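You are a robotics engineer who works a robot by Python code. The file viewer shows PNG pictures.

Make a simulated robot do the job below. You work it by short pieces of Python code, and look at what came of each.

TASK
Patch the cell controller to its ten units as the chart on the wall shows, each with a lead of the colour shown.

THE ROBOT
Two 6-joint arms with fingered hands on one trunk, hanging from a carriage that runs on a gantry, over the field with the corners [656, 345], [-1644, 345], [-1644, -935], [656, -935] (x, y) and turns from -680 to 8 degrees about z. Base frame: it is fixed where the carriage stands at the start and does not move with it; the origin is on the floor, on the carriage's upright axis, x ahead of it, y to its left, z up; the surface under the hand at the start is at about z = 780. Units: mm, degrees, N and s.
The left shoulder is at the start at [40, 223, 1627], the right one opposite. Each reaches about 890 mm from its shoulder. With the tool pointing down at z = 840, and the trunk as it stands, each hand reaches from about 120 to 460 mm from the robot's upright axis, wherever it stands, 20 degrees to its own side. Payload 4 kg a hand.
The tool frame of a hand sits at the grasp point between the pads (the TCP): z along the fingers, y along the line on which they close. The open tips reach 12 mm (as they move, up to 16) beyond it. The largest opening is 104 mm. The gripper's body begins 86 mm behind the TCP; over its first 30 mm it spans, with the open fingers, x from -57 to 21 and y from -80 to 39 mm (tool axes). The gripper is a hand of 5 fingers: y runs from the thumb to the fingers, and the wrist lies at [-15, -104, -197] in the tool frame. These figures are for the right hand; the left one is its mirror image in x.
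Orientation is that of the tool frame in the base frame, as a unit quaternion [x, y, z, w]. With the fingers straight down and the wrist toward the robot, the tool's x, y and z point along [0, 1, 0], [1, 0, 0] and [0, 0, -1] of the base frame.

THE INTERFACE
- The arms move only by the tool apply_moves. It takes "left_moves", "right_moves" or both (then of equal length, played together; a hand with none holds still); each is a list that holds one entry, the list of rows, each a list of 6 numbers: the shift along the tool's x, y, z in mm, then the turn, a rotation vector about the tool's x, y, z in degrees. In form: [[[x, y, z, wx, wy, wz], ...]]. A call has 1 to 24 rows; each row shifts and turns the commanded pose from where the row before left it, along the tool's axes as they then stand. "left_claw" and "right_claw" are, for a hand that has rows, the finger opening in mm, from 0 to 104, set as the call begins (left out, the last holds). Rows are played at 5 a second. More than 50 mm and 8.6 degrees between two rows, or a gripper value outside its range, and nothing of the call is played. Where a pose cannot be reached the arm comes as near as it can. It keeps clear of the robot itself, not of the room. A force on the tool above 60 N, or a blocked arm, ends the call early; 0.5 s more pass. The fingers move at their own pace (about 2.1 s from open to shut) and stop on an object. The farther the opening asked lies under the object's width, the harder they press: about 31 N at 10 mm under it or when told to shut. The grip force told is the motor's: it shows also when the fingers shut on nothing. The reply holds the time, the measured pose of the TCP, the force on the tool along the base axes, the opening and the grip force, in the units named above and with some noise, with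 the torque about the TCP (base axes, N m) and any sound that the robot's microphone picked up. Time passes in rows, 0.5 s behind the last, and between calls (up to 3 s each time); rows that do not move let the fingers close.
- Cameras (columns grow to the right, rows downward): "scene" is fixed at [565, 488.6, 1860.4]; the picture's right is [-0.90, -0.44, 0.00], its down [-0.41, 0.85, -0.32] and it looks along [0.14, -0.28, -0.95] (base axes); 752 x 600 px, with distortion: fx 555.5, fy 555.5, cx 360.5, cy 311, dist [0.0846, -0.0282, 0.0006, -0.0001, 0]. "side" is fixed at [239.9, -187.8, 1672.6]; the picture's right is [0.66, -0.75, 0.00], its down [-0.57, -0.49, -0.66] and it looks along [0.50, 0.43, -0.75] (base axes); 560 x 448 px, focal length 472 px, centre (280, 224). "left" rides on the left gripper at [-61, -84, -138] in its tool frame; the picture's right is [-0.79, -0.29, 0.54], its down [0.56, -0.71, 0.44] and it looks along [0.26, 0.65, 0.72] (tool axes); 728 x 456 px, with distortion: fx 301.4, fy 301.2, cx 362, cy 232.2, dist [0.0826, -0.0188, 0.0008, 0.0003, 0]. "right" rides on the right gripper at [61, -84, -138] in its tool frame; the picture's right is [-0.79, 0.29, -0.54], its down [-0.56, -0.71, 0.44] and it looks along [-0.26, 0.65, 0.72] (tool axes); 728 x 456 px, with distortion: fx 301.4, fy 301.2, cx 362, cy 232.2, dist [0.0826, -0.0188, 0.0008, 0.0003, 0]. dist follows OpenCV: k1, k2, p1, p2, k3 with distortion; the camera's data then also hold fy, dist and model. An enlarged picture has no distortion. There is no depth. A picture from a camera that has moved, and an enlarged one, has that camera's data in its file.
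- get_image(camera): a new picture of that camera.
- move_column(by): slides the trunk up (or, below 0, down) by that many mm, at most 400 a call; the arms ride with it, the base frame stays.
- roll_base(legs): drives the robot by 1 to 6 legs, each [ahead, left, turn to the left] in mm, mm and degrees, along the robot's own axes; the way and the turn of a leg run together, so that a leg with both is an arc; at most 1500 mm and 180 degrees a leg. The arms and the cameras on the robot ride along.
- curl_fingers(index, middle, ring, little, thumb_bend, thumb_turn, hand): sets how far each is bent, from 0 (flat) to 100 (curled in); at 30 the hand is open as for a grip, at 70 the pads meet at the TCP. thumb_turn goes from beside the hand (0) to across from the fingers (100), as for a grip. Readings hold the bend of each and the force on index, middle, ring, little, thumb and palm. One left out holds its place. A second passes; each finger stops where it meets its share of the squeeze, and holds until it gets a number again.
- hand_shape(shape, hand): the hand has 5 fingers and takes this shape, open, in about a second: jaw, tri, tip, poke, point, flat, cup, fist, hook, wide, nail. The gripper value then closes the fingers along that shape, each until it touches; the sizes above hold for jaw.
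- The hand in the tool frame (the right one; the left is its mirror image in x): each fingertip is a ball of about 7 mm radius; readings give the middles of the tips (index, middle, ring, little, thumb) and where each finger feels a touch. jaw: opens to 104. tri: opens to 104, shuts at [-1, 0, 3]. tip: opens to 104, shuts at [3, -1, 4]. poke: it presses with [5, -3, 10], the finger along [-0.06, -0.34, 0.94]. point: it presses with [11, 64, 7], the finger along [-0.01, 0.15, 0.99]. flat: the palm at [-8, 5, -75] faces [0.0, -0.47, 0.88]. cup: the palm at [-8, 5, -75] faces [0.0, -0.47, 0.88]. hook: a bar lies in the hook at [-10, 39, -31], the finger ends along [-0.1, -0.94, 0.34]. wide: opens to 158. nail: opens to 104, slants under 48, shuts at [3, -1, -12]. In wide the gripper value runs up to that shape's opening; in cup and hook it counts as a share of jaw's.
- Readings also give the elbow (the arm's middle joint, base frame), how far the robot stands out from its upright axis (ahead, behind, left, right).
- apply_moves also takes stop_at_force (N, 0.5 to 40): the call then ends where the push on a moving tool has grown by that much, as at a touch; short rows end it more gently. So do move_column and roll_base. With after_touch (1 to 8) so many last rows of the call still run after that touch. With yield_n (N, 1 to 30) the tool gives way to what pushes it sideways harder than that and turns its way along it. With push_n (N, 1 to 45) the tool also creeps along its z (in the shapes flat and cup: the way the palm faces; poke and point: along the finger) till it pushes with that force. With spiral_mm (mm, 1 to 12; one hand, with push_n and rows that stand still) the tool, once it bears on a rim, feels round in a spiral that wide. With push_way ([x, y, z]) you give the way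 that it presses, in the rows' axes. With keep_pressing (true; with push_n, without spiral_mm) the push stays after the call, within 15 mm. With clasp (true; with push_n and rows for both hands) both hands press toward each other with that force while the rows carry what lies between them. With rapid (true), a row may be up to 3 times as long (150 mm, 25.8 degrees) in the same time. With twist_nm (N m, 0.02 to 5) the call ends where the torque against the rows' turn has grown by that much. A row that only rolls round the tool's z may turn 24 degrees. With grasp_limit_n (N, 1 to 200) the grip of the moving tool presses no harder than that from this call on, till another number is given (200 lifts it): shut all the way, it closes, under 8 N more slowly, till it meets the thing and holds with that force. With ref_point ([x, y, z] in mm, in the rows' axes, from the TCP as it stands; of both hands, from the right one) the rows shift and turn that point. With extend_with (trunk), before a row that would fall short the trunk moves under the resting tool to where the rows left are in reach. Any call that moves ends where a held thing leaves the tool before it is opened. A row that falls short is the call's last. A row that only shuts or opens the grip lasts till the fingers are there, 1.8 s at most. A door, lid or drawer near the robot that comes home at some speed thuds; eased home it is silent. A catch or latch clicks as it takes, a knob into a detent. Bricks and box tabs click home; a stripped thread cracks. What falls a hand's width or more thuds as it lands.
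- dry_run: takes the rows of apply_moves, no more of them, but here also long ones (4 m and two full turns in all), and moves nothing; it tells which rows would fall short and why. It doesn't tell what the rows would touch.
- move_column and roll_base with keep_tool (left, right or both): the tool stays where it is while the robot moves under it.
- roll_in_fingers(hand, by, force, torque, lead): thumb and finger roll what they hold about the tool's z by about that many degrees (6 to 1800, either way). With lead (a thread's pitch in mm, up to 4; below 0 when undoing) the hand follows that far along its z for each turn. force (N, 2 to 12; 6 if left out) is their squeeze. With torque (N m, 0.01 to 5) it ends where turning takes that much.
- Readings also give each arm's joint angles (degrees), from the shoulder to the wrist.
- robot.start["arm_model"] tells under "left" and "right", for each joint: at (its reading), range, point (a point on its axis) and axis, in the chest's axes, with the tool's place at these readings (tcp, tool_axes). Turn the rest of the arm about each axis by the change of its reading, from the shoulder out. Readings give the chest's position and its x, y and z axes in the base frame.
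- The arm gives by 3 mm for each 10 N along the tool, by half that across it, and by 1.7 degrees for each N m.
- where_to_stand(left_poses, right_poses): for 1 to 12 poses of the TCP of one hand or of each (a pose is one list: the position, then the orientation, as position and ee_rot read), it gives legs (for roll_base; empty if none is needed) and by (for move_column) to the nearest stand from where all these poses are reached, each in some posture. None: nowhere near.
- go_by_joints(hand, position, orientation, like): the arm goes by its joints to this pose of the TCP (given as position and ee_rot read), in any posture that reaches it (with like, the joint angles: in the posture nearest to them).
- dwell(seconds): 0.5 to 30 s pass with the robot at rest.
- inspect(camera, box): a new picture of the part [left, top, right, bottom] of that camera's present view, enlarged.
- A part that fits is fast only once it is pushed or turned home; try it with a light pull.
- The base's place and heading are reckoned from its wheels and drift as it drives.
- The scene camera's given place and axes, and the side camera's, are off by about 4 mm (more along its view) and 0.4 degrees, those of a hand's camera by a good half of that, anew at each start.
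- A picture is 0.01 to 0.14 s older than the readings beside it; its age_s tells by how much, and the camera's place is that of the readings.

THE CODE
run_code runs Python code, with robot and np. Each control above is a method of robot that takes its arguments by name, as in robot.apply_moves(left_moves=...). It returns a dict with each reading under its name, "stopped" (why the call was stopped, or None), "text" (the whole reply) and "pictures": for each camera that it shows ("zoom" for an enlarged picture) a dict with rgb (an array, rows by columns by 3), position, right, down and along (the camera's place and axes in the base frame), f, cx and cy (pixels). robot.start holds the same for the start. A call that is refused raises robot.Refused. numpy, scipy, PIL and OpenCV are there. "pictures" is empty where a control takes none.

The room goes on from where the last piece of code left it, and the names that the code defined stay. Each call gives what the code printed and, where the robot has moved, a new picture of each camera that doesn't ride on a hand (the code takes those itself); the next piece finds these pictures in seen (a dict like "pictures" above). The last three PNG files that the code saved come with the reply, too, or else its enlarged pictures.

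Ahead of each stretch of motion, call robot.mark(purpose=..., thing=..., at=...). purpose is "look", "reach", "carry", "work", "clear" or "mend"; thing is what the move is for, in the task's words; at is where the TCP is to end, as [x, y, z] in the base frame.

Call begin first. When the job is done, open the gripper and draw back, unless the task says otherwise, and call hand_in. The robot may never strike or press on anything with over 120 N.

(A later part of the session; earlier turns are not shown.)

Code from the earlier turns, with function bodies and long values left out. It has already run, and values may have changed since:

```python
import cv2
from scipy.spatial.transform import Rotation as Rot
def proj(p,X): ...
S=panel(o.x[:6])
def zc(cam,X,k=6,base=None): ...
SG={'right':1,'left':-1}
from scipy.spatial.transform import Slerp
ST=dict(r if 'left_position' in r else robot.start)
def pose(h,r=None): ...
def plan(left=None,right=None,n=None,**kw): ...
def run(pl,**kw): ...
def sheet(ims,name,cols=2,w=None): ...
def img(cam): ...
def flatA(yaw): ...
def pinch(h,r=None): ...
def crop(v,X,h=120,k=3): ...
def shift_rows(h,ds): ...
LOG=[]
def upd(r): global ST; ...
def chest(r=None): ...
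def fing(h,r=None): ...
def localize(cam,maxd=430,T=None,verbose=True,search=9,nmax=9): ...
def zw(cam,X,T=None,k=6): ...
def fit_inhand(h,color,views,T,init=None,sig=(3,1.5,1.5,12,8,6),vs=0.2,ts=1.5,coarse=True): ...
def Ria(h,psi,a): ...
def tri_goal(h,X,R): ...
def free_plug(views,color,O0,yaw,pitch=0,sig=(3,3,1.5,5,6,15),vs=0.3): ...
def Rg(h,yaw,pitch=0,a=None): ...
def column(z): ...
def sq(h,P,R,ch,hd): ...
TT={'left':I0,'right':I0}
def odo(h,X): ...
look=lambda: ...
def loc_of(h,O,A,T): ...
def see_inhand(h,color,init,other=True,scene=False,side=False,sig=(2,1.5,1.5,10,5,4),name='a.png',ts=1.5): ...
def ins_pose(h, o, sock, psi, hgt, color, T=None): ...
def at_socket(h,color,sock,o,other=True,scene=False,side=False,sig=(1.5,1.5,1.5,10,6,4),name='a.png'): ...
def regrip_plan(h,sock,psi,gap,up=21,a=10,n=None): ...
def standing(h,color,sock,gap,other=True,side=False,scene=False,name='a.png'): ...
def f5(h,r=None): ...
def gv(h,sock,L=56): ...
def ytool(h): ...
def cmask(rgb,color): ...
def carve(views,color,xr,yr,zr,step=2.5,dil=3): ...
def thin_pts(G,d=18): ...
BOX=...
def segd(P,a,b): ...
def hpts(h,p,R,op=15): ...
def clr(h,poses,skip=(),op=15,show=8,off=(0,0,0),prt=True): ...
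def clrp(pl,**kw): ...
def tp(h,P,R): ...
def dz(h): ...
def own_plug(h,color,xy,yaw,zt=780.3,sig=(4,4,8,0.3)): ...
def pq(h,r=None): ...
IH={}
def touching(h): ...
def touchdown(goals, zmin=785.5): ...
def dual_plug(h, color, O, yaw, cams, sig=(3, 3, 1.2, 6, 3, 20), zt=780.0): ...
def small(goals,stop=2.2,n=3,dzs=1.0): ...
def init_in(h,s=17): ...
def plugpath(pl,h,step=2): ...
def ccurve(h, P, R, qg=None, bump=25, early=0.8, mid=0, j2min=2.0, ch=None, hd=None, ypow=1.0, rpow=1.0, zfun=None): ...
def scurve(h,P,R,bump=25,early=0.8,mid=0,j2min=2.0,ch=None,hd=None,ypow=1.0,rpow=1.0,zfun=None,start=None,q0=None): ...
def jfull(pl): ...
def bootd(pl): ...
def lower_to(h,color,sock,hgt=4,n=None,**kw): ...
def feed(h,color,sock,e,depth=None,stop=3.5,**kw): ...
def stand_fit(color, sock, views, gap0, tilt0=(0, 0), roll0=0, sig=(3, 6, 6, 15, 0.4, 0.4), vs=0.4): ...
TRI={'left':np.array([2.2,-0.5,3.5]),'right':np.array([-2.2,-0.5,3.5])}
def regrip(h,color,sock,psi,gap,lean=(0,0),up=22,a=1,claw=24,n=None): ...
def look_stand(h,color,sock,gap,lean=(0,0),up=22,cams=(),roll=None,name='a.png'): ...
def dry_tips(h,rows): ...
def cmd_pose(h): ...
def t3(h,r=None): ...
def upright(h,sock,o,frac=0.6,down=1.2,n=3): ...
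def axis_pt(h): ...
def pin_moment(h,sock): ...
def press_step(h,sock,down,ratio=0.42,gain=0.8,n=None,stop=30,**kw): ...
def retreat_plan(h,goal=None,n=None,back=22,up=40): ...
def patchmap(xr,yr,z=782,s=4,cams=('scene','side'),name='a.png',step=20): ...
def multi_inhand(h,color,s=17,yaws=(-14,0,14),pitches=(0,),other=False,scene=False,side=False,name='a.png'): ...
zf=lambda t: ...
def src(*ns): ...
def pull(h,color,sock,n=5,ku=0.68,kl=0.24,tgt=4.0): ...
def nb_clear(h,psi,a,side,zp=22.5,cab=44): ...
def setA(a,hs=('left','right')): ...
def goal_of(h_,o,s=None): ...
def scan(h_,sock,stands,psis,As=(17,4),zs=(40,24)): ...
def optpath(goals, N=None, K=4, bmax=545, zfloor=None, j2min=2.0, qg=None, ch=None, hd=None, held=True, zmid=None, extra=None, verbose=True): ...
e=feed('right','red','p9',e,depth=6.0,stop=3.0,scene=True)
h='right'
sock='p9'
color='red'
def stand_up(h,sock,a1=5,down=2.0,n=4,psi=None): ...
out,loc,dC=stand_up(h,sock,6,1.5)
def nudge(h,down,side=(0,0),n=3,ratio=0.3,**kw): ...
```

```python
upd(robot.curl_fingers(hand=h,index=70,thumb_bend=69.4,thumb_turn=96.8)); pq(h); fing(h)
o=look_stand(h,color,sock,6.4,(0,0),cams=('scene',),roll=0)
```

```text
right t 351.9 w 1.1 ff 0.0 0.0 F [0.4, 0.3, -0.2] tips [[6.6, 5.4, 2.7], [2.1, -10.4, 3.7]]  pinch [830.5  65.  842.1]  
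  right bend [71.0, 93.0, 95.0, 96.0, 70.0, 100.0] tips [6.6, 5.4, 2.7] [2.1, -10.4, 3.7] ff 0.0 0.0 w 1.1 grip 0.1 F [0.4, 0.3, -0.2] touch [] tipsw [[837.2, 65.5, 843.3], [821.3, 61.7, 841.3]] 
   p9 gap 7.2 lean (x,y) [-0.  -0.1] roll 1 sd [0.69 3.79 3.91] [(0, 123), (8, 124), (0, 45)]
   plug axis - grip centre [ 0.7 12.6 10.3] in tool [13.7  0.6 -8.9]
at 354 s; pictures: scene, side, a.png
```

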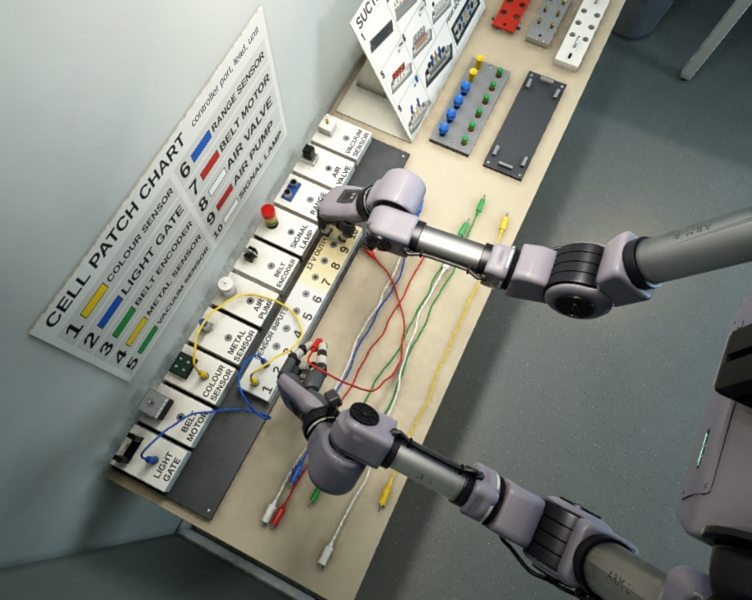

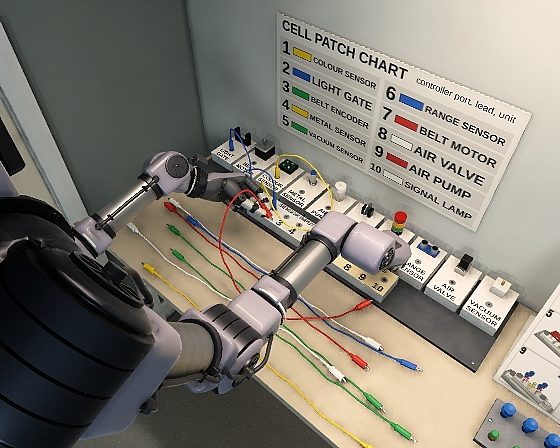

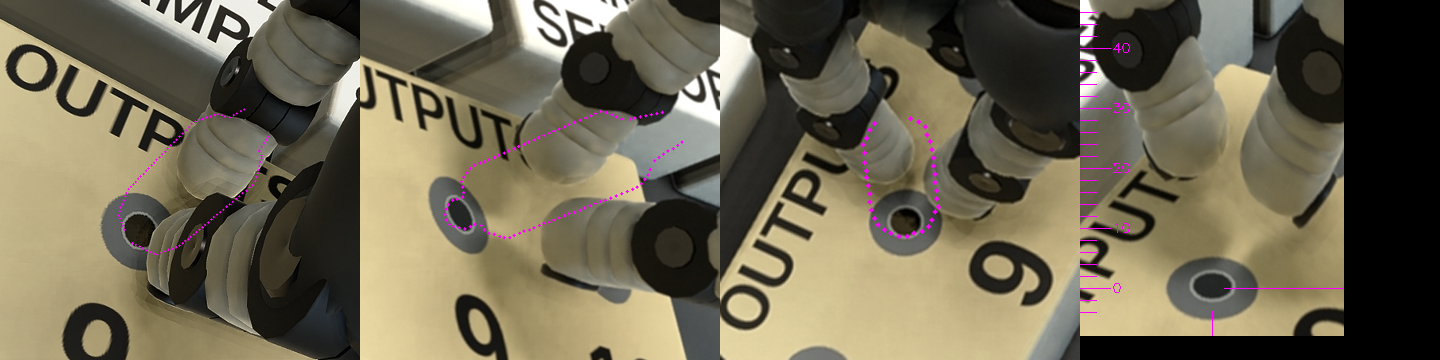

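```python
vs=IH['right']['views']; C=S['p9']+[0,0,4]
ims=[crop(v,C,55 if i else 90,8 if i else 5) for i,v in enumerate(vs)]
ims=[cv2.resize(np.clip(((i/255.)**0.6)*255,0,255).astype(np.uint8),(640,640),interpolation=cv2.INTER_AREA) for i in ims]
v2=zw('left',C,TT['left'],6); ims.append(cv2.resize(np.clip(((crop(v2,C,55,8)/255.)**0.6)*255,0,255).astype(np.uint8),(640,640),interpolation=cv2.INTER_AREA))
sheet(ims,'a.png',2)
patchmap((690,870),(-40,200),z=788,s=4,cams=('side',),name='b.png')
last=None
for l in LOG:
    if l['time_s']>215: break
    k=(l.get('left_shape'),l.get('right_shape'))
    if k!=last: print(l['time_s'],k,pose('left',l)[0].round(0),pose('left',l)[1][:,2].round(2),pose('right',l)[0].round(0),pose('right',l)[1][:,2].round(2))
    last=k
```

```text
41.6 ('fingers', 'fingers') [740. 472. 798.] [ 0.15  0.84 -0.52] [ 722. -132.  797.] [ 0.   -0.86 -0.51]
52.7 ('fingers', 'nail') [742. 470. 833.] [ 0.15  0.84 -0.52] [ 722. -132.  831.] [ 0.   -0.86 -0.51]
67.2 ('fingers', 'tip') [746. 470. 812.] [ 0.03  0.89 -0.45] [ 724. -132.  830.] [ 0.   -0.86 -0.51]
68.5 ('fingers', 'fingers') [746. 470. 812.] [ 0.03  0.89 -0.45] [ 724. -132.  830.] [ 0.   -0.86 -0.51]
106.0 ('tip', 'fingers') [918. 427. 848.] [ 0.15 -0.08 -0.99] [862. 176. 894.] [-0.28  0.95 -0.16]
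108.5 ('fingers', 'fingers') [917. 432. 848.] [ 0.15 -0.07 -0.99] [862. 176. 894.] [-0.28  0.95 -0.16]
111.4 ('tip', 'fingers') [917. 427. 874.] [ 0.15 -0.08 -0.98] [863. 176. 895.] [-0.27  0.95 -0.16]
112.3 ('tri', 'fingers') [918. 428. 874.] [ 0.15 -0.08 -0.98] [863. 176. 895.] [-0.27  0.95 -0.16]
136.2 ('tri', 'tri') [668. 623. 931.] [ 0.34 -0.29 -0.89] [735. 310. 895.] [-0.28  0.95 -0.16]
141.6 ('tri', 'fingers') [668. 623. 931.] [ 0.34 -0.29 -0.89] [707. -60. 842.] [-0.39 -0.65 -0.65]
162.5 ('fingers', 'fingers') [646. 400. 816.] [-0.63  0.06 -0.77] [744.  84. 890.] [-0.1   0.77 -0.63]
177.2 ('tri', 'fingers') [832. 390. 850.] [ 0.12 -0.12 -0.98] [744.  84. 890.] [-0.1   0.77 -0.63]
207.6 ('fingers', 'fingers') [767. 622. 907.] [ 0.03  0.01 -1.  ] [759. 239. 889.] [-0.1   0.77 -0.63]
at 354 s; pictures: a.png, b.png
```

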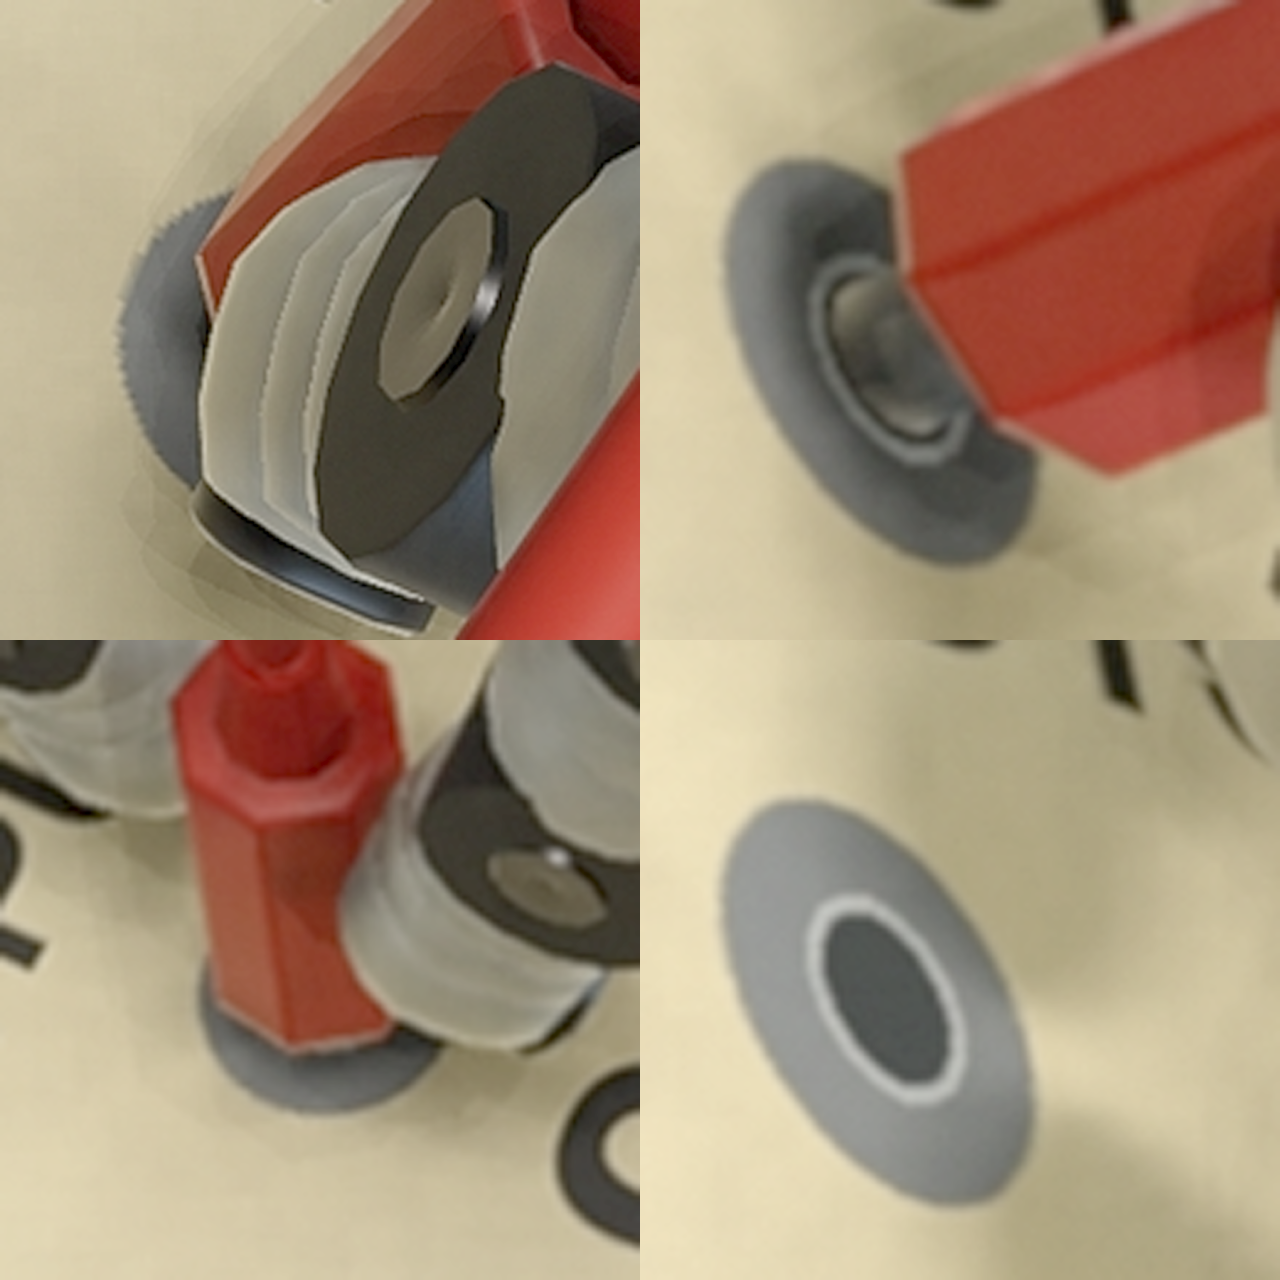

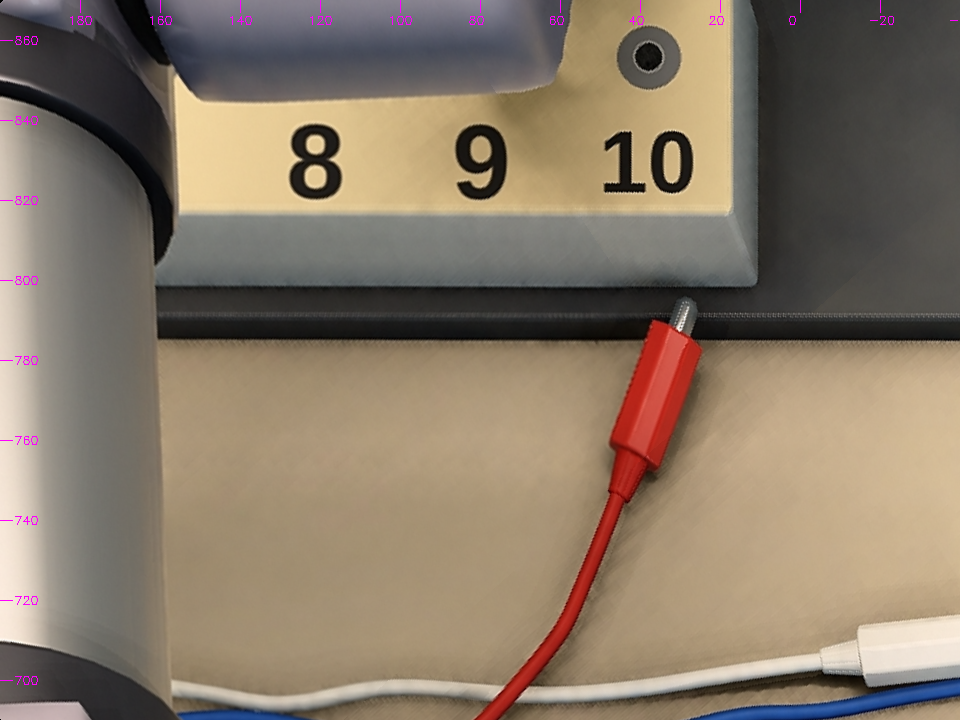

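```python
O0=np.array([785,32,789.5]); vs=[zc('side',O0-[14,-4,1],6),zw('left',O0-[14,-4,1],TT['left'],6),zc('scene',O0-[14,-4,1],6)]
fp=free_plug(vs,'red',O0,-15,-7,sig=(3,3,1.5,5,4,15),vs=1.0); sheet(fp['ov'],'a.png',3)
ch,hd=chest(); h='right'
X=fp['O']-fp['A'][:,0]*19; print(X)
BOX['ctrl']=([797.5,8,780],[862,409,822])
for a in (90,86,82):
    R1=Rg(h,fp['yaw'],fp['pitch'],a); P1=tri_goal(h,X+[0,0,1.2],R1); print(a,sq(h,P1,R1,ch,hd),R1[:,2]); clr(h,[tp(h,P1,R1)],op=14,show=12)
for psi in (70,90,110):
    R2=Ria(h,psi,0); P2=tri_goal(h,[828,-10,812],R2); print(psi,sq(h,P2,R2,ch,hd)); clr(h,[tp(h,P2,R2)],op=12,show=12)
```

```text
red front [783.16  29.62 792.79] yaw -24.1 pitch -9.5 roll 25.8 sd [0.41 0.21 0.6  0.25 0.37 1.77] [(66, 72), (67, 127), (44, 78)]
[766.05  37.28 789.64]
90 [ 20   2  65  38 -65 -80] e0 j14 [ 0.17 -0.04 -0.99]
   right clear: ctrl/rPIP -2 @0, table/itip 2 @0
86 [ 18   2  68  37 -62 -82] e0 j13 [ 0.23 -0.06 -0.97]
   right clear: ctrl/rPIP 1 @0, table/itip 2 @0
82 [ 15   1  71  35 -59 -83] e0 j12 [ 0.29 -0.09 -0.95]
   right clear: table/itip 1 @0, ctrl/rPIP 3 @0
70 [ 24  -6  52 -28 -41  36] e0 j7
   right clear: ctrl/ttip -1 @0
90 [ 23  -2  58  -4 -42   2] e0 j10
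   right clear: ctrl/iDIP 2 @0
110 [ 25   2  58  19 -47 -29] e0 j16
   right clear: ctrl/iDIP -2 @0
at 354 s; pictures: a.png
```

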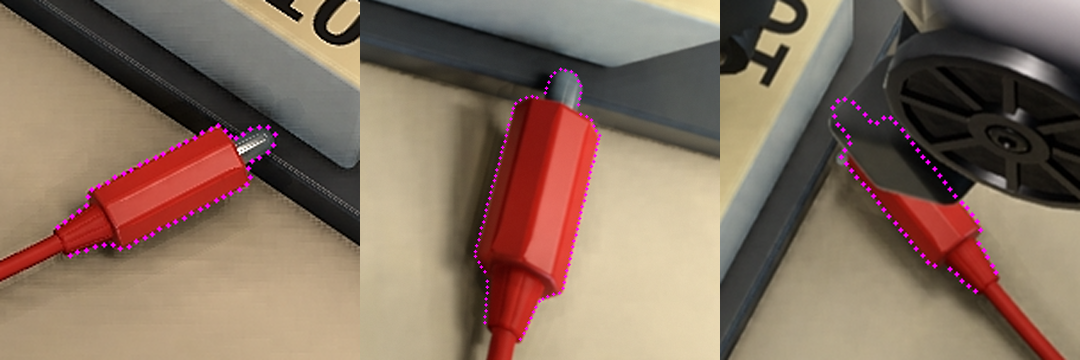

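```python
R1=Rg(h,fp['yaw'],fp['pitch'],84); Xo=odo(h,X); P1=tri_goal(h,Xo+[0,0,24],R1); P,R=pinch(h),pose(h)[1]
w=scurve(h,P1,R1,bump=28,early=0.8); pl=plan(right=w); jfull(pl); clrp(pl,op=20,show=15)
robot.mark(purpose='mend',thing='fallen red plug',at=[float(v) for v in Xo])
r=run(pl,right_claw=24,grasp_limit_n=200); f5(h); t3(h)
TT[h]=localize(h,T=TT[h]) or TT[h]; TT['left']=localize('left',T=TT['left']) or TT['left']
C=X; vs=[zw(h,C,TT[h],4),zw('left',C,TT['left'],6),zc('side',C,6)]
fp2=free_plug(vs,'red',fp['O'],fp['yaw'],fp['pitch'],sig=(2,2,1.5,3,3,25),vs=0.7); sheet(fp2['ov']+[img('right')],'a.png',4)
X=fp2['O']-fp2['A'][:,0]*19; p,R=pose(h); print(X,odo(h,X),p+R@TRI[h])
```

```text
right 11 rows; end q [ 15.   1.  75.  35. -64. -79.] j2 margin 4.3 err 0.0 min|q6| 48 max joint step 10 row max 12 mm 7.1 deg
   right clear: ctrl/itip 10 @7
  right t 356.2 w 24.9 ff [0.0, 0.0, 0.0, 0.0, 0.0, 0.0] F [0.5, 1.1, 0.1] grip pt [765.8  39.5 816.2] []
   tips [[7.2, 19.0, 4.2], [-9.5, 19.4, 4.8], [0.0, -19.8, 3.2]] touch [None, None, None] tq [-0.01, -0.02, 0.04]
right 16 marks, residual med 0.06 max 0.17 panel-odom at pinch [ 0.18  0.66 -0.61] rot [0.01 0.13 0.04]
left 18 marks, residual med 0.04 max 0.08 panel-odom at pinch [ 0.31 -1.34  2.74] rot [ 0.06  0.11 -0.16]
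red front [782.74  29.35 793.85] yaw -24.3 pitch -9.2 roll -17.4 sd [0.34 0.2  0.45 0.25 0.3  1.69] [(68, 169), (51, 129), (17, 72)]
[765.64  37.06 790.8 ] [765.51  36.38 791.43] [765.82  39.5  816.19]
at 356 s; pictures: scene, side
```

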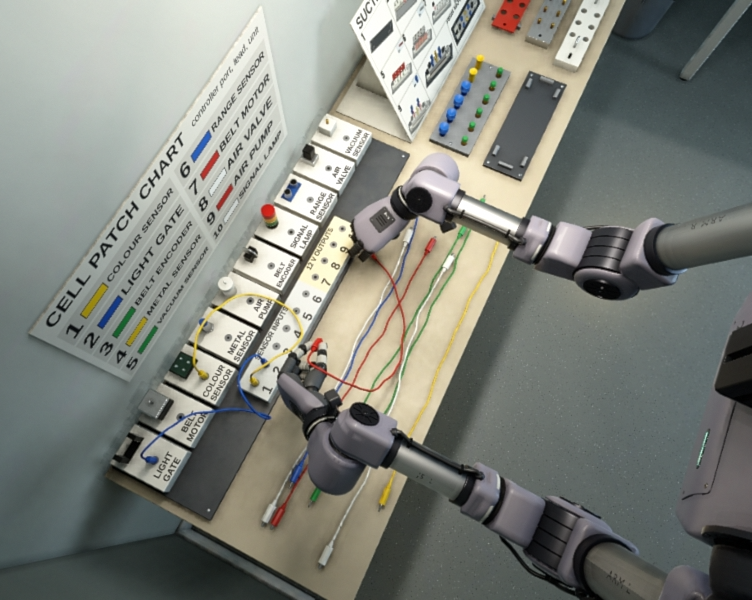

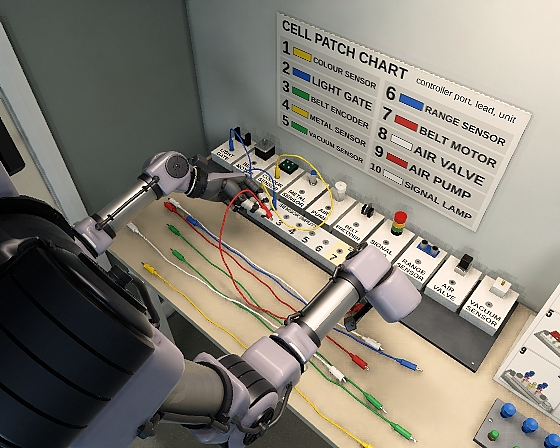

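```python
Xo=odo(h,X); Xo[2]=790.3; R1=TT[h][0].T@Rg(h,fp2['yaw'],fp2['pitch'],84); P1=tri_goal(h,Xo,R1)
pl=plan(right=[(P1+[0,0,12],R1),(P1,R1)],n=4); clrp(pl,op=19,show=6)
r=run(pl,stop_at_force=3); f5(h); t3(h); p,R=pose(h); print((np.array(ST[h+'_fingertips'])[[0,1,4]]@R.T+p).round(1))
def peek(h,C,cams=('side','scene'),name='a.png',s=170):
    oh_='right' if h=='left' else 'left'; vs=[zw(h,C,TT[h],4),zw(oh_,C,TT[oh_],6)]+[zc(c,C,6) for c in cams]
    sheet([crop(v,C,s,1) for v in vs if v is not None],name,4); return vs
peek(h,X);
```

```text
right clear: table/ttip 1 @3, ctrl/rPIP 2 @3
  right t 357.8 w 25.0 ff [1.9, 0.0, 0.1, 0.0, 0.1, 0.0] F [1.5, -0.2, 1.4] grip pt [765.4  35.2 790.7] []
   tips [[7.2, 19.0, 4.2], [-9.5, 19.4, 4.8], [0.0, -19.8, 3.2]] touch [[10.9, 20.0, 12.3], None, None] tq [0.05, -0.05, 0.0]
[[765.2  56.7 788.2]
 [780.2  50.4 792.1]
 [755.6  18.5 789.7]]
at 358 s; pictures: scene, side, a.png
```

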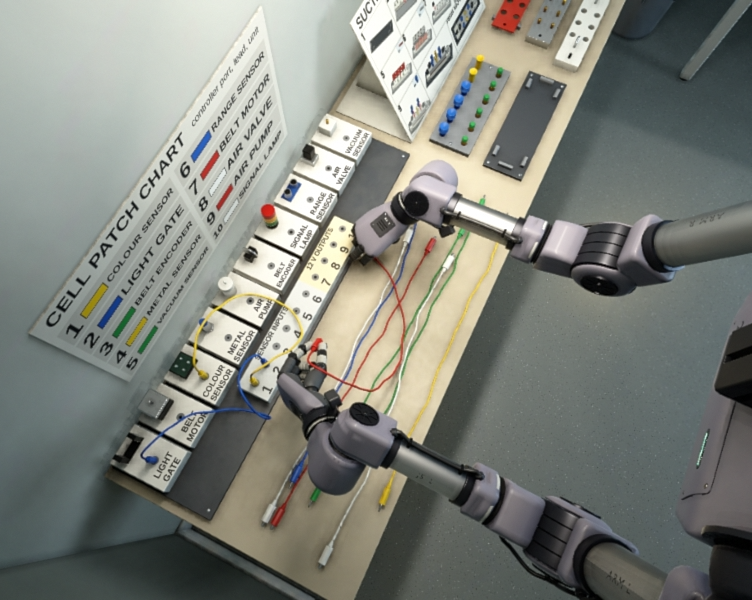

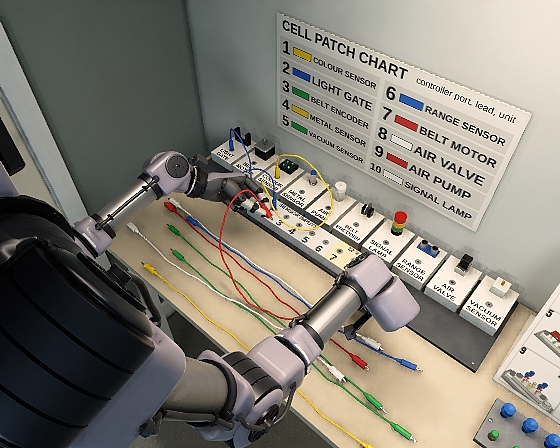

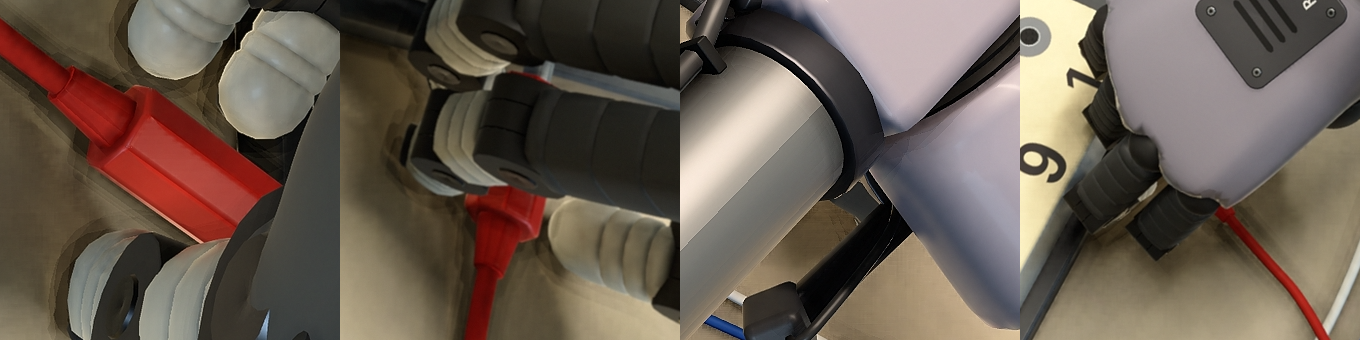

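```python
d=fp2['A'][:,0]*1.5+np.array([0.3,0.8,0.8])
r=upd(robot.apply_moves(right_moves=shift_rows(h,[d,[0,0,0],[0,0,0],[0,0,0],[0,0,0],[0,0,0]]),right_claw=0,grasp_limit_n=10)); f5(h); t3(h); print(ST[h+'_bend'])
peek(h,X,cams=());
```

```text
right t 359.5 w 10.5 ff [4.9, 4.0, 0.1, 0.0, 8.5, 0.0] F [-0.6, 0.1, 2.1] grip pt [765.7  35.4 790.9] []
   tips [[5.3, 11.5, 5.1], [-10.3, 10.2, 4.0], [-0.2, -12.8, 1.6]] touch [[8.0, 8.1, 6.2], [-8.7, 4.8, 6.4], [-0.4, -7.0, 4.0]] tq [0.03, 0.01, 0.0]
[67.0, 68.0, 98.0, 99.0, 66.0, 100.0]
at 359 s; pictures: scene, side, a.png
```

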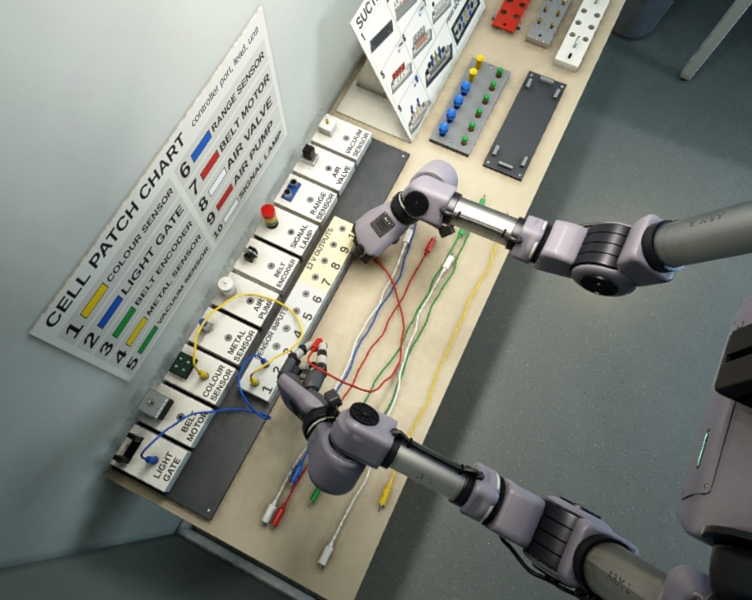

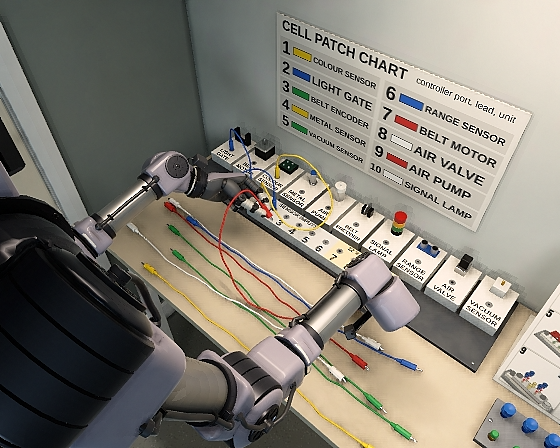

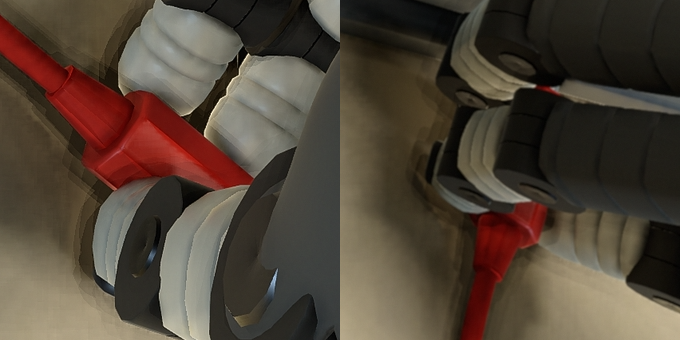

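```python
p,R=pose(h); T=TT[h]; loc0=(R.T@(odo(h,fp2['O'])-p),R.T@T[0].T@fp2['A'])
robot.mark(purpose='carry',thing='red plug to port 9',at=[766.,35.,815.])
r=upd(robot.apply_moves(right_moves=shift_rows(h,[[0,0,4],[-1,0,9],[-1,0,9]]))); f5(h); t3(h)
def inhand(h,color,loc,sig=(2,1.5,2,20,6,5),cams=(),name='a.png',other=True):
    oh_='right' if h=='left' else 'left'; T=TT[h]; p,R=pose(h); O,A=loc; Pw=T[0]@(p+R@(O-A[:,0]*15))+T[1]
    vs=[zw(h,Pw,T,4)]+([zw(oh_,Pw,TT[oh_],6)] if other else [])+[zw(c,Pw) for c in cams]; vs=[v for v in vs if v is not None]
    o=fit_inhand(h,color,vs,T,init=loc,sig=sig,ts=1.0); o['views']=vs; O,A=o['loc']; t=np.array(ST[h+'_fingertips'])[[0,1,4]]; d=A[:,0]
    n=np.cross([0,1.,0],d); n/=np.linalg.norm(n); print('   a=%.0f'%np.degrees(np.arctan2(-SG[h]*d[0],d[2])),'yaw %.0f'%np.degrees(np.arcsin(d[1])),'tips behind front',((O-t)@d).round(1),'tips off axis',((t-O)@n*SG[h]).round(1))
    sheet(o['ov'],name,4); IH[h]=o; return o
o=inhand(h,'red',loc0)
```

```text
right t 360.6 w 10.3 ff [4.1, 3.7, 0.0, 0.0, 7.9, 0.1] F [-0.6, 0.5, -1.5] grip pt [763.1  36.4 811.8] []
   tips [[5.9, 11.1, 4.3], [-9.5, 9.9, 3.4], [-0.2, -12.8, 1.6]] touch [[8.0, 6.9, 4.6], [-9.4, 4.5, 5.4], [0.2, -7.0, 4.1]] tq [0.0, -0.01, 0.03]
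right x [ 1.34 -0.67 -2.31  4.23  4.66  1.6   0.49 -0.15  0.37] sd [0.34 0.65 0.54 2.61 0.32 0.28 0.61 0.91 0.76] [(51, 167), (16, 132)] 
   tip [790.44  24.4  812.62] dir [ 0.91 -0.41  0.07] tilt 94.3 in tool: O [-21.54  -1.12   8.42] d [-0.98 -0.    0.19]
   a=79 yaw -0 tips behind front [27.8 12.8 22.2] tips off axis [ 1.2 -2.6 -2.6]
at 361 s; pictures: scene, side, a.png
```

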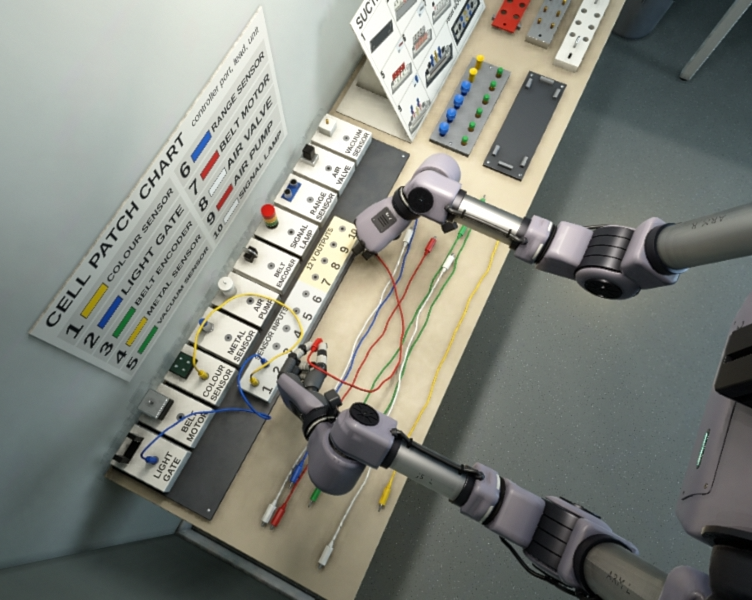

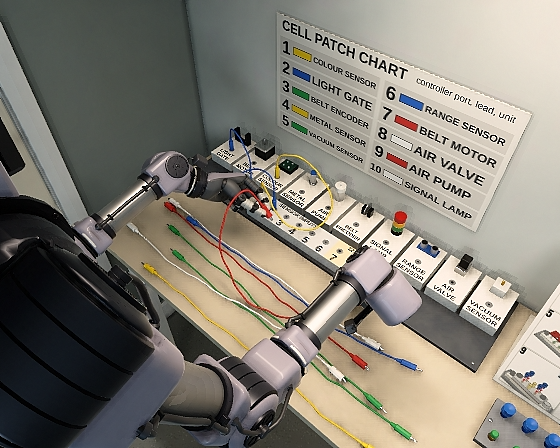

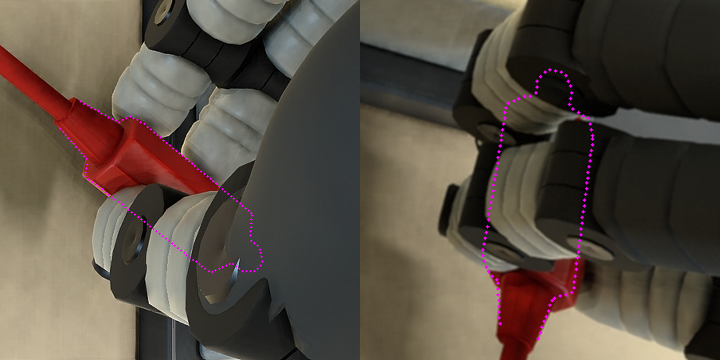

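```python
R1=TT[h][0].T@Rg(h,-27,0,89); Xs=odo(h,[748,42,789.2]); P1=tri_goal(h,Xs,R1)
pl=plan(right=[(P1+[0,0,10],R1),(P1,R1)],n=4); pl[h]+=[(pl[h][-1][0]-[0,0,1.2],R1)]; jfull(pl); clrp(pl,op=12,show=6)
robot.mark(purpose='mend',thing='red plug: set flat and grip anew',at=[float(v) for v in Xs])
r=run(pl,stop_at_force=4); f5(h); t3(h)
d=flatA(-27)[:,0]
r=upd(robot.apply_moves(right_moves=shift_rows(h,[[0,0,0.6],[0,0,0.6],d*3.5,d*3.5]),right_claw=22)); f5(h); t3(h)
p,R=pose(h); Gp=TT[h][0]@(p+R@TRI[h])+TT[h][1]; O0=np.r_[(Gp+d*14)[:2],786.8]
vs=[zw(h,Gp,TT[h],4),zw('left',Gp,TT['left'],6)]
fp2=free_plug(vs,'red',O0,-27,0,sig=(3,3,1.2,6,2,25),vs=0.7); sheet(fp2['ov'],'a.png',4)
print('grip behind front %.1f side %.1f up %.1f'%tuple((Gp-fp2['O'])@flatA(fp2['yaw'])*[-1,1,1]))
```

```text
right 5 rows; end q [ 21.   3.  63.  40. -69. -74.] j2 margin 13.1 err 0.0 min|q6| 66 max joint step 5 row max 11 mm 5.5 deg
   right clear: table/itip 1 @4, ctrl/lPIP 2 @4
  right t 362.3 w 10.4 ff [3.8, 4.5, 0.0, 0.0, 8.3, 0.0] F [-0.9, -0.7, 0.8] grip pt [748.   40.6 789.1] []
   tips [[5.9, 11.1, 4.3], [-9.5, 9.9, 3.4], [-0.2, -12.8, 1.6]] touch [[7.4, 7.2, 5.7], [-9.9, 5.0, 4.4], [-0.2, -6.8, 4.9]] tq [-0.01, 0.02, -0.02]
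  right t 364.2 w 23.3 ff [0.0, 0.1, 0.0, 0.1, 0.1, 0.0] F [-0.5, 0.2, 0.4] grip pt [754.5  38.3 790.6] []
   tips [[7.5, 17.6, 4.1], [-9.8, 17.8, 3.3], [0.0, -19.3, 3.0]] touch [None, None, None] tq [0.0, 0.02, 0.03]
red front [765.46  31.36 787.86] yaw -29.1 pitch 1.9 roll -7.1 sd [0.27 0.22 0.44 0.2  0.24 1.11] [(90, 185), (30, 125)]
grip behind front 13.2 side 1.4 up 2.2
at 364 s; pictures: scene, side, a.png
```

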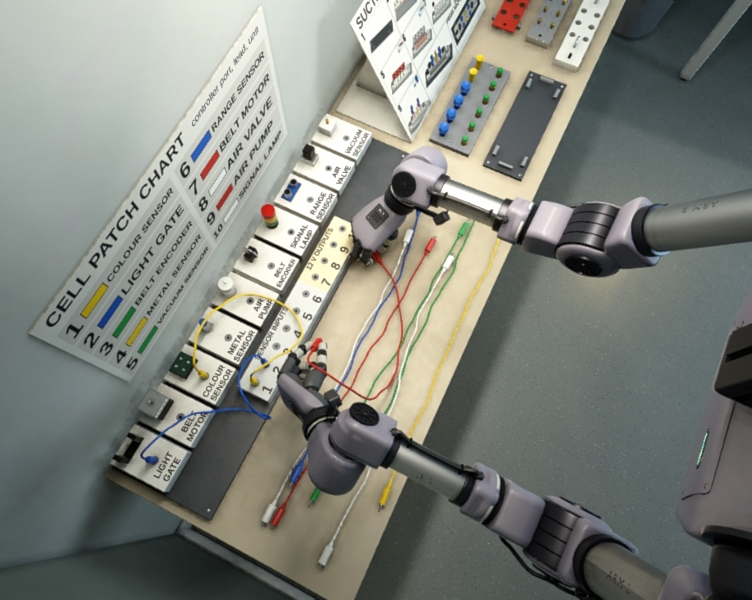

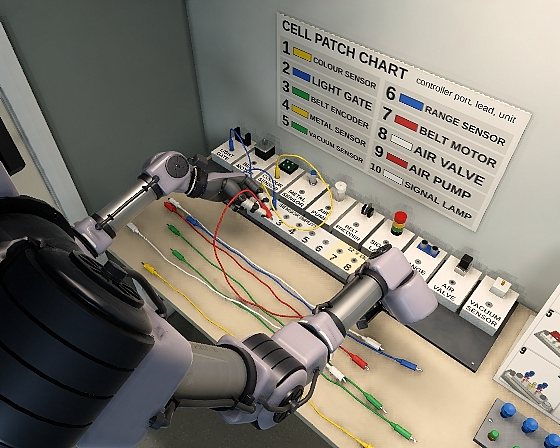

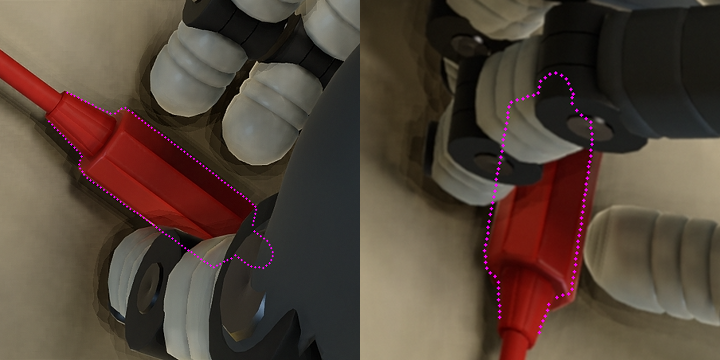

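```python
A_=flatA(-29); e=-A_[:,1]*1.4-A_[:,0]*0.3
r=upd(robot.apply_moves(right_moves=shift_rows(h,[e+[0,0,-1],[0,0,-0.8],[0,0,-0.7]]),stop_at_force=2)); f5(h); t3(h)
r=upd(robot.apply_moves(right_moves=shift_rows(h,[[0,0,0]]*5),right_claw=0,grasp_limit_n=10)); f5(h); t3(h)
p,R=pose(h); T=TT[h]; loc0=(R.T@(odo(h,fp2['O'])-p),R.T@T[0].T@fp2['A']); o=inhand(h,'red',loc0)
```

```text
right t 365.5 w 22.9 ff [0.0, 0.0, 0.1, 0.1, 1.5, 0.0] F [-0.2, -0.3, 2.0] grip pt [753.1  36.7 789.4] ["stopped in row 3 (right hand): the force on the tool changed by as much as was asked; the commanded pose now lies on the row's line, as far along as the tool got"]
   tips [[7.5, 17.6, 4.1], [-9.8, 17.8, 3.3], [0.0, -19.3, 3.0]] touch [None, None, [3.3, -22.2, 11.6]] tq [-0.02, 0.01, 0.02]
  right t 367.4 w 7.9 ff [4.4, 3.7, 0.1, 0.1, 8.9, 0.0] F [0.1, 0.0, 3.0] grip pt [753.4  36.4 789.9] []
   tips [[6.8, 12.2, 3.8], [-10.3, 11.5, 4.5], [0.3, -11.4, 2.8]] touch [[7.3, 7.5, 5.8], [-10.1, 6.8, 6.5], [0.0, -6.2, 4.9]] tq [-0.02, 0.03, 0.02]
right x [-0.84  0.14  0.85  2.05 -1.65 -1.22 -0.81  0.04 -0.05] sd [0.25 0.5  0.58 1.25 0.34 0.31 0.44 0.87 0.83] [(63, 186), (40, 125)] 
   tip [772.13  26.97 789.18] dir [ 0.86 -0.5  -0.  ] tilt 89.9 in tool: O [-14.66  -0.3    3.88] d [-1.   -0.06  0.02]
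   a=89 yaw -3 tips behind front [22.2  5.  14.3] tips off axis [ 0.4  0.7 -0.7]
at 367 s; pictures: scene, side, a.png
```

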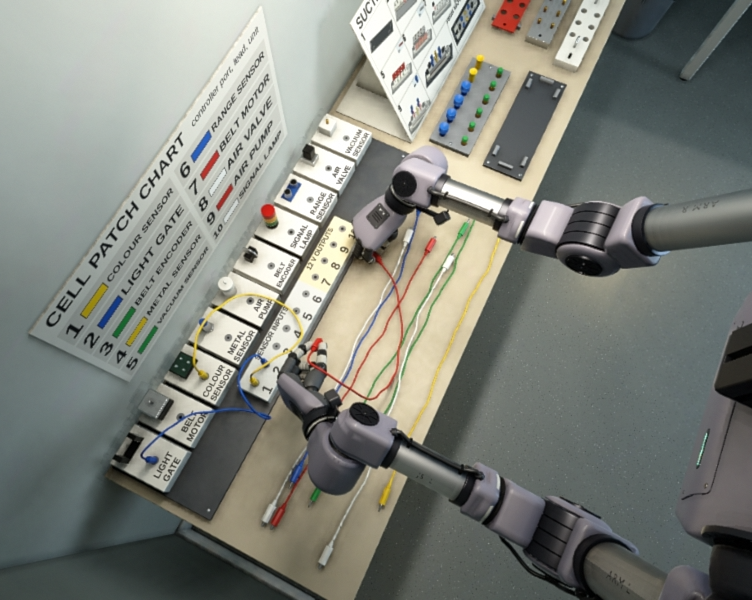

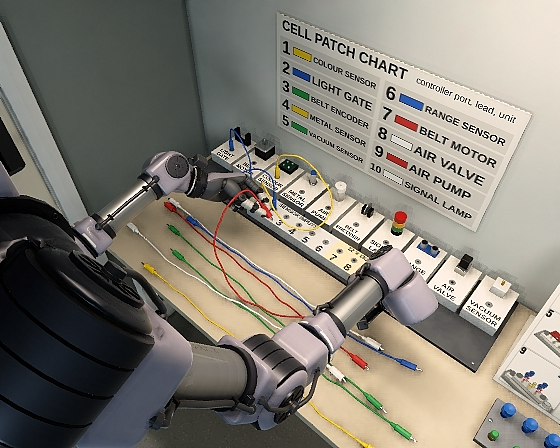

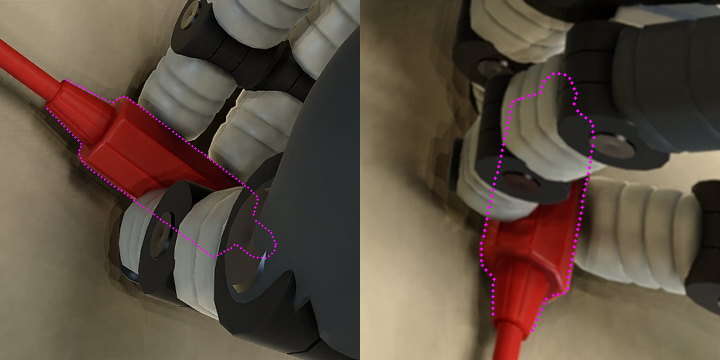

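```python
robot.mark(purpose='carry',thing='red plug to port 9',at=[752.,35.,812.])
r=upd(robot.apply_moves(right_moves=shift_rows(h,[[0,0,4],[0,-1,9],[0,-1,9]]))); f5(h); t3(h)
o=inhand(h,'red',IH[h]['loc'],sig=(1.5,1.5,2,15,4,4),cams=('side',))
```

```text
right t 368.4 w 7.8 ff [3.8, 3.6, 0.0, 0.0, 7.8, 0.0] F [-0.4, 1.0, 0.1] grip pt [753.4  35.2 811.6] []
   tips [[6.8, 12.2, 3.8], [-10.3, 11.5, 4.5], [0.3, -11.4, 2.8]] touch [[6.9, 7.1, 5.8], [-10.3, 5.6, 6.5], [0.4, -5.6, 4.5]] tq [0.03, 0.01, 0.0]
right x [-1.25 -0.65 -0.98 -5.83 -0.49  0.01 -0.49 -0.38  0.06] sd [0.29 0.52 0.64 1.05 0.33 0.27 0.45 0.93 0.8 ] [(57, 186), (42, 132), (0, 74)] 
   tip [771.07  25.35 810.36] dir [ 0.86 -0.5   0.01] tilt 90.5 in tool: O [-13.34  -0.97   4.59] d [-1.   -0.06  0.01]
   a=89 yaw -3 tips behind front [20.9  3.8 13. ] tips off axis [-0.5 -0.  -1.6]
at 368 s; pictures: scene, side, a.png
```

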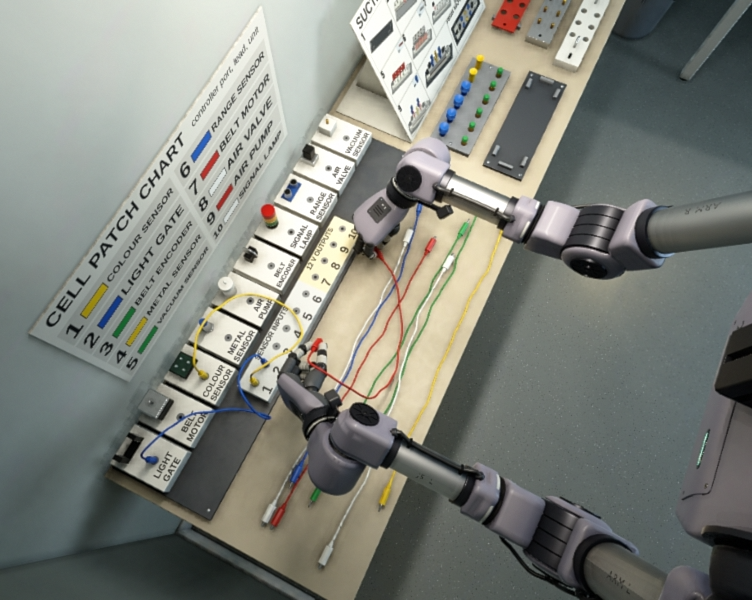

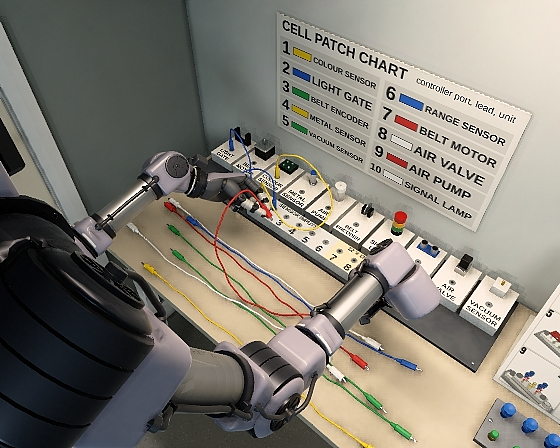

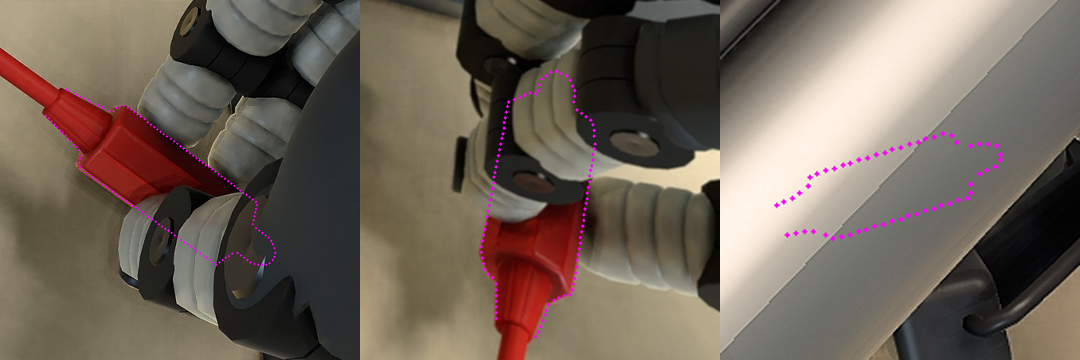

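```python
o=IH[h]; C=o['O']-o['A'][:,0]*26; v=zw(h,C,TT[h],6); v2=zw('left',C,TT['left'],6); ims=[]
for vv,hw,k in ((v,150,2),(v2,60,5)):
    c=proj(vv,C); im=vv['rgb']; x0=int(np.clip(c[0]-hw,0,im.shape[1]-2*hw)); y0=int(np.clip(c[1]-hw,0,im.shape[0]-2*hw))
    base=np.clip((crop(vv,C,hw,k)/255.)**0.55*255,0,255).astype(np.uint8); ims.append(base); ov=base.copy()
    d=o['A'][:,0]; u=np.cross([0,0,1.],d); u/=np.linalg.norm(u); w_=np.cross(d,u)
    for roll,col in ((22.5,(0,255,0)),(0,(0,255,255))):
        pts=np.array([o['O']-d*30+7.03*(u*np.cos(t)+w_*np.sin(t)) for t in np.radians(roll+45*np.arange(9))]); uv=(proj(vv,pts)-[x0,y0]+0.5)*k
        cv2.polylines(ov,[uv.astype(np.int32)],False,col,1)
    ims.append(ov)
sheet(ims,'a.png',2)
```

```text
at 368 s; pictures: a.png
```

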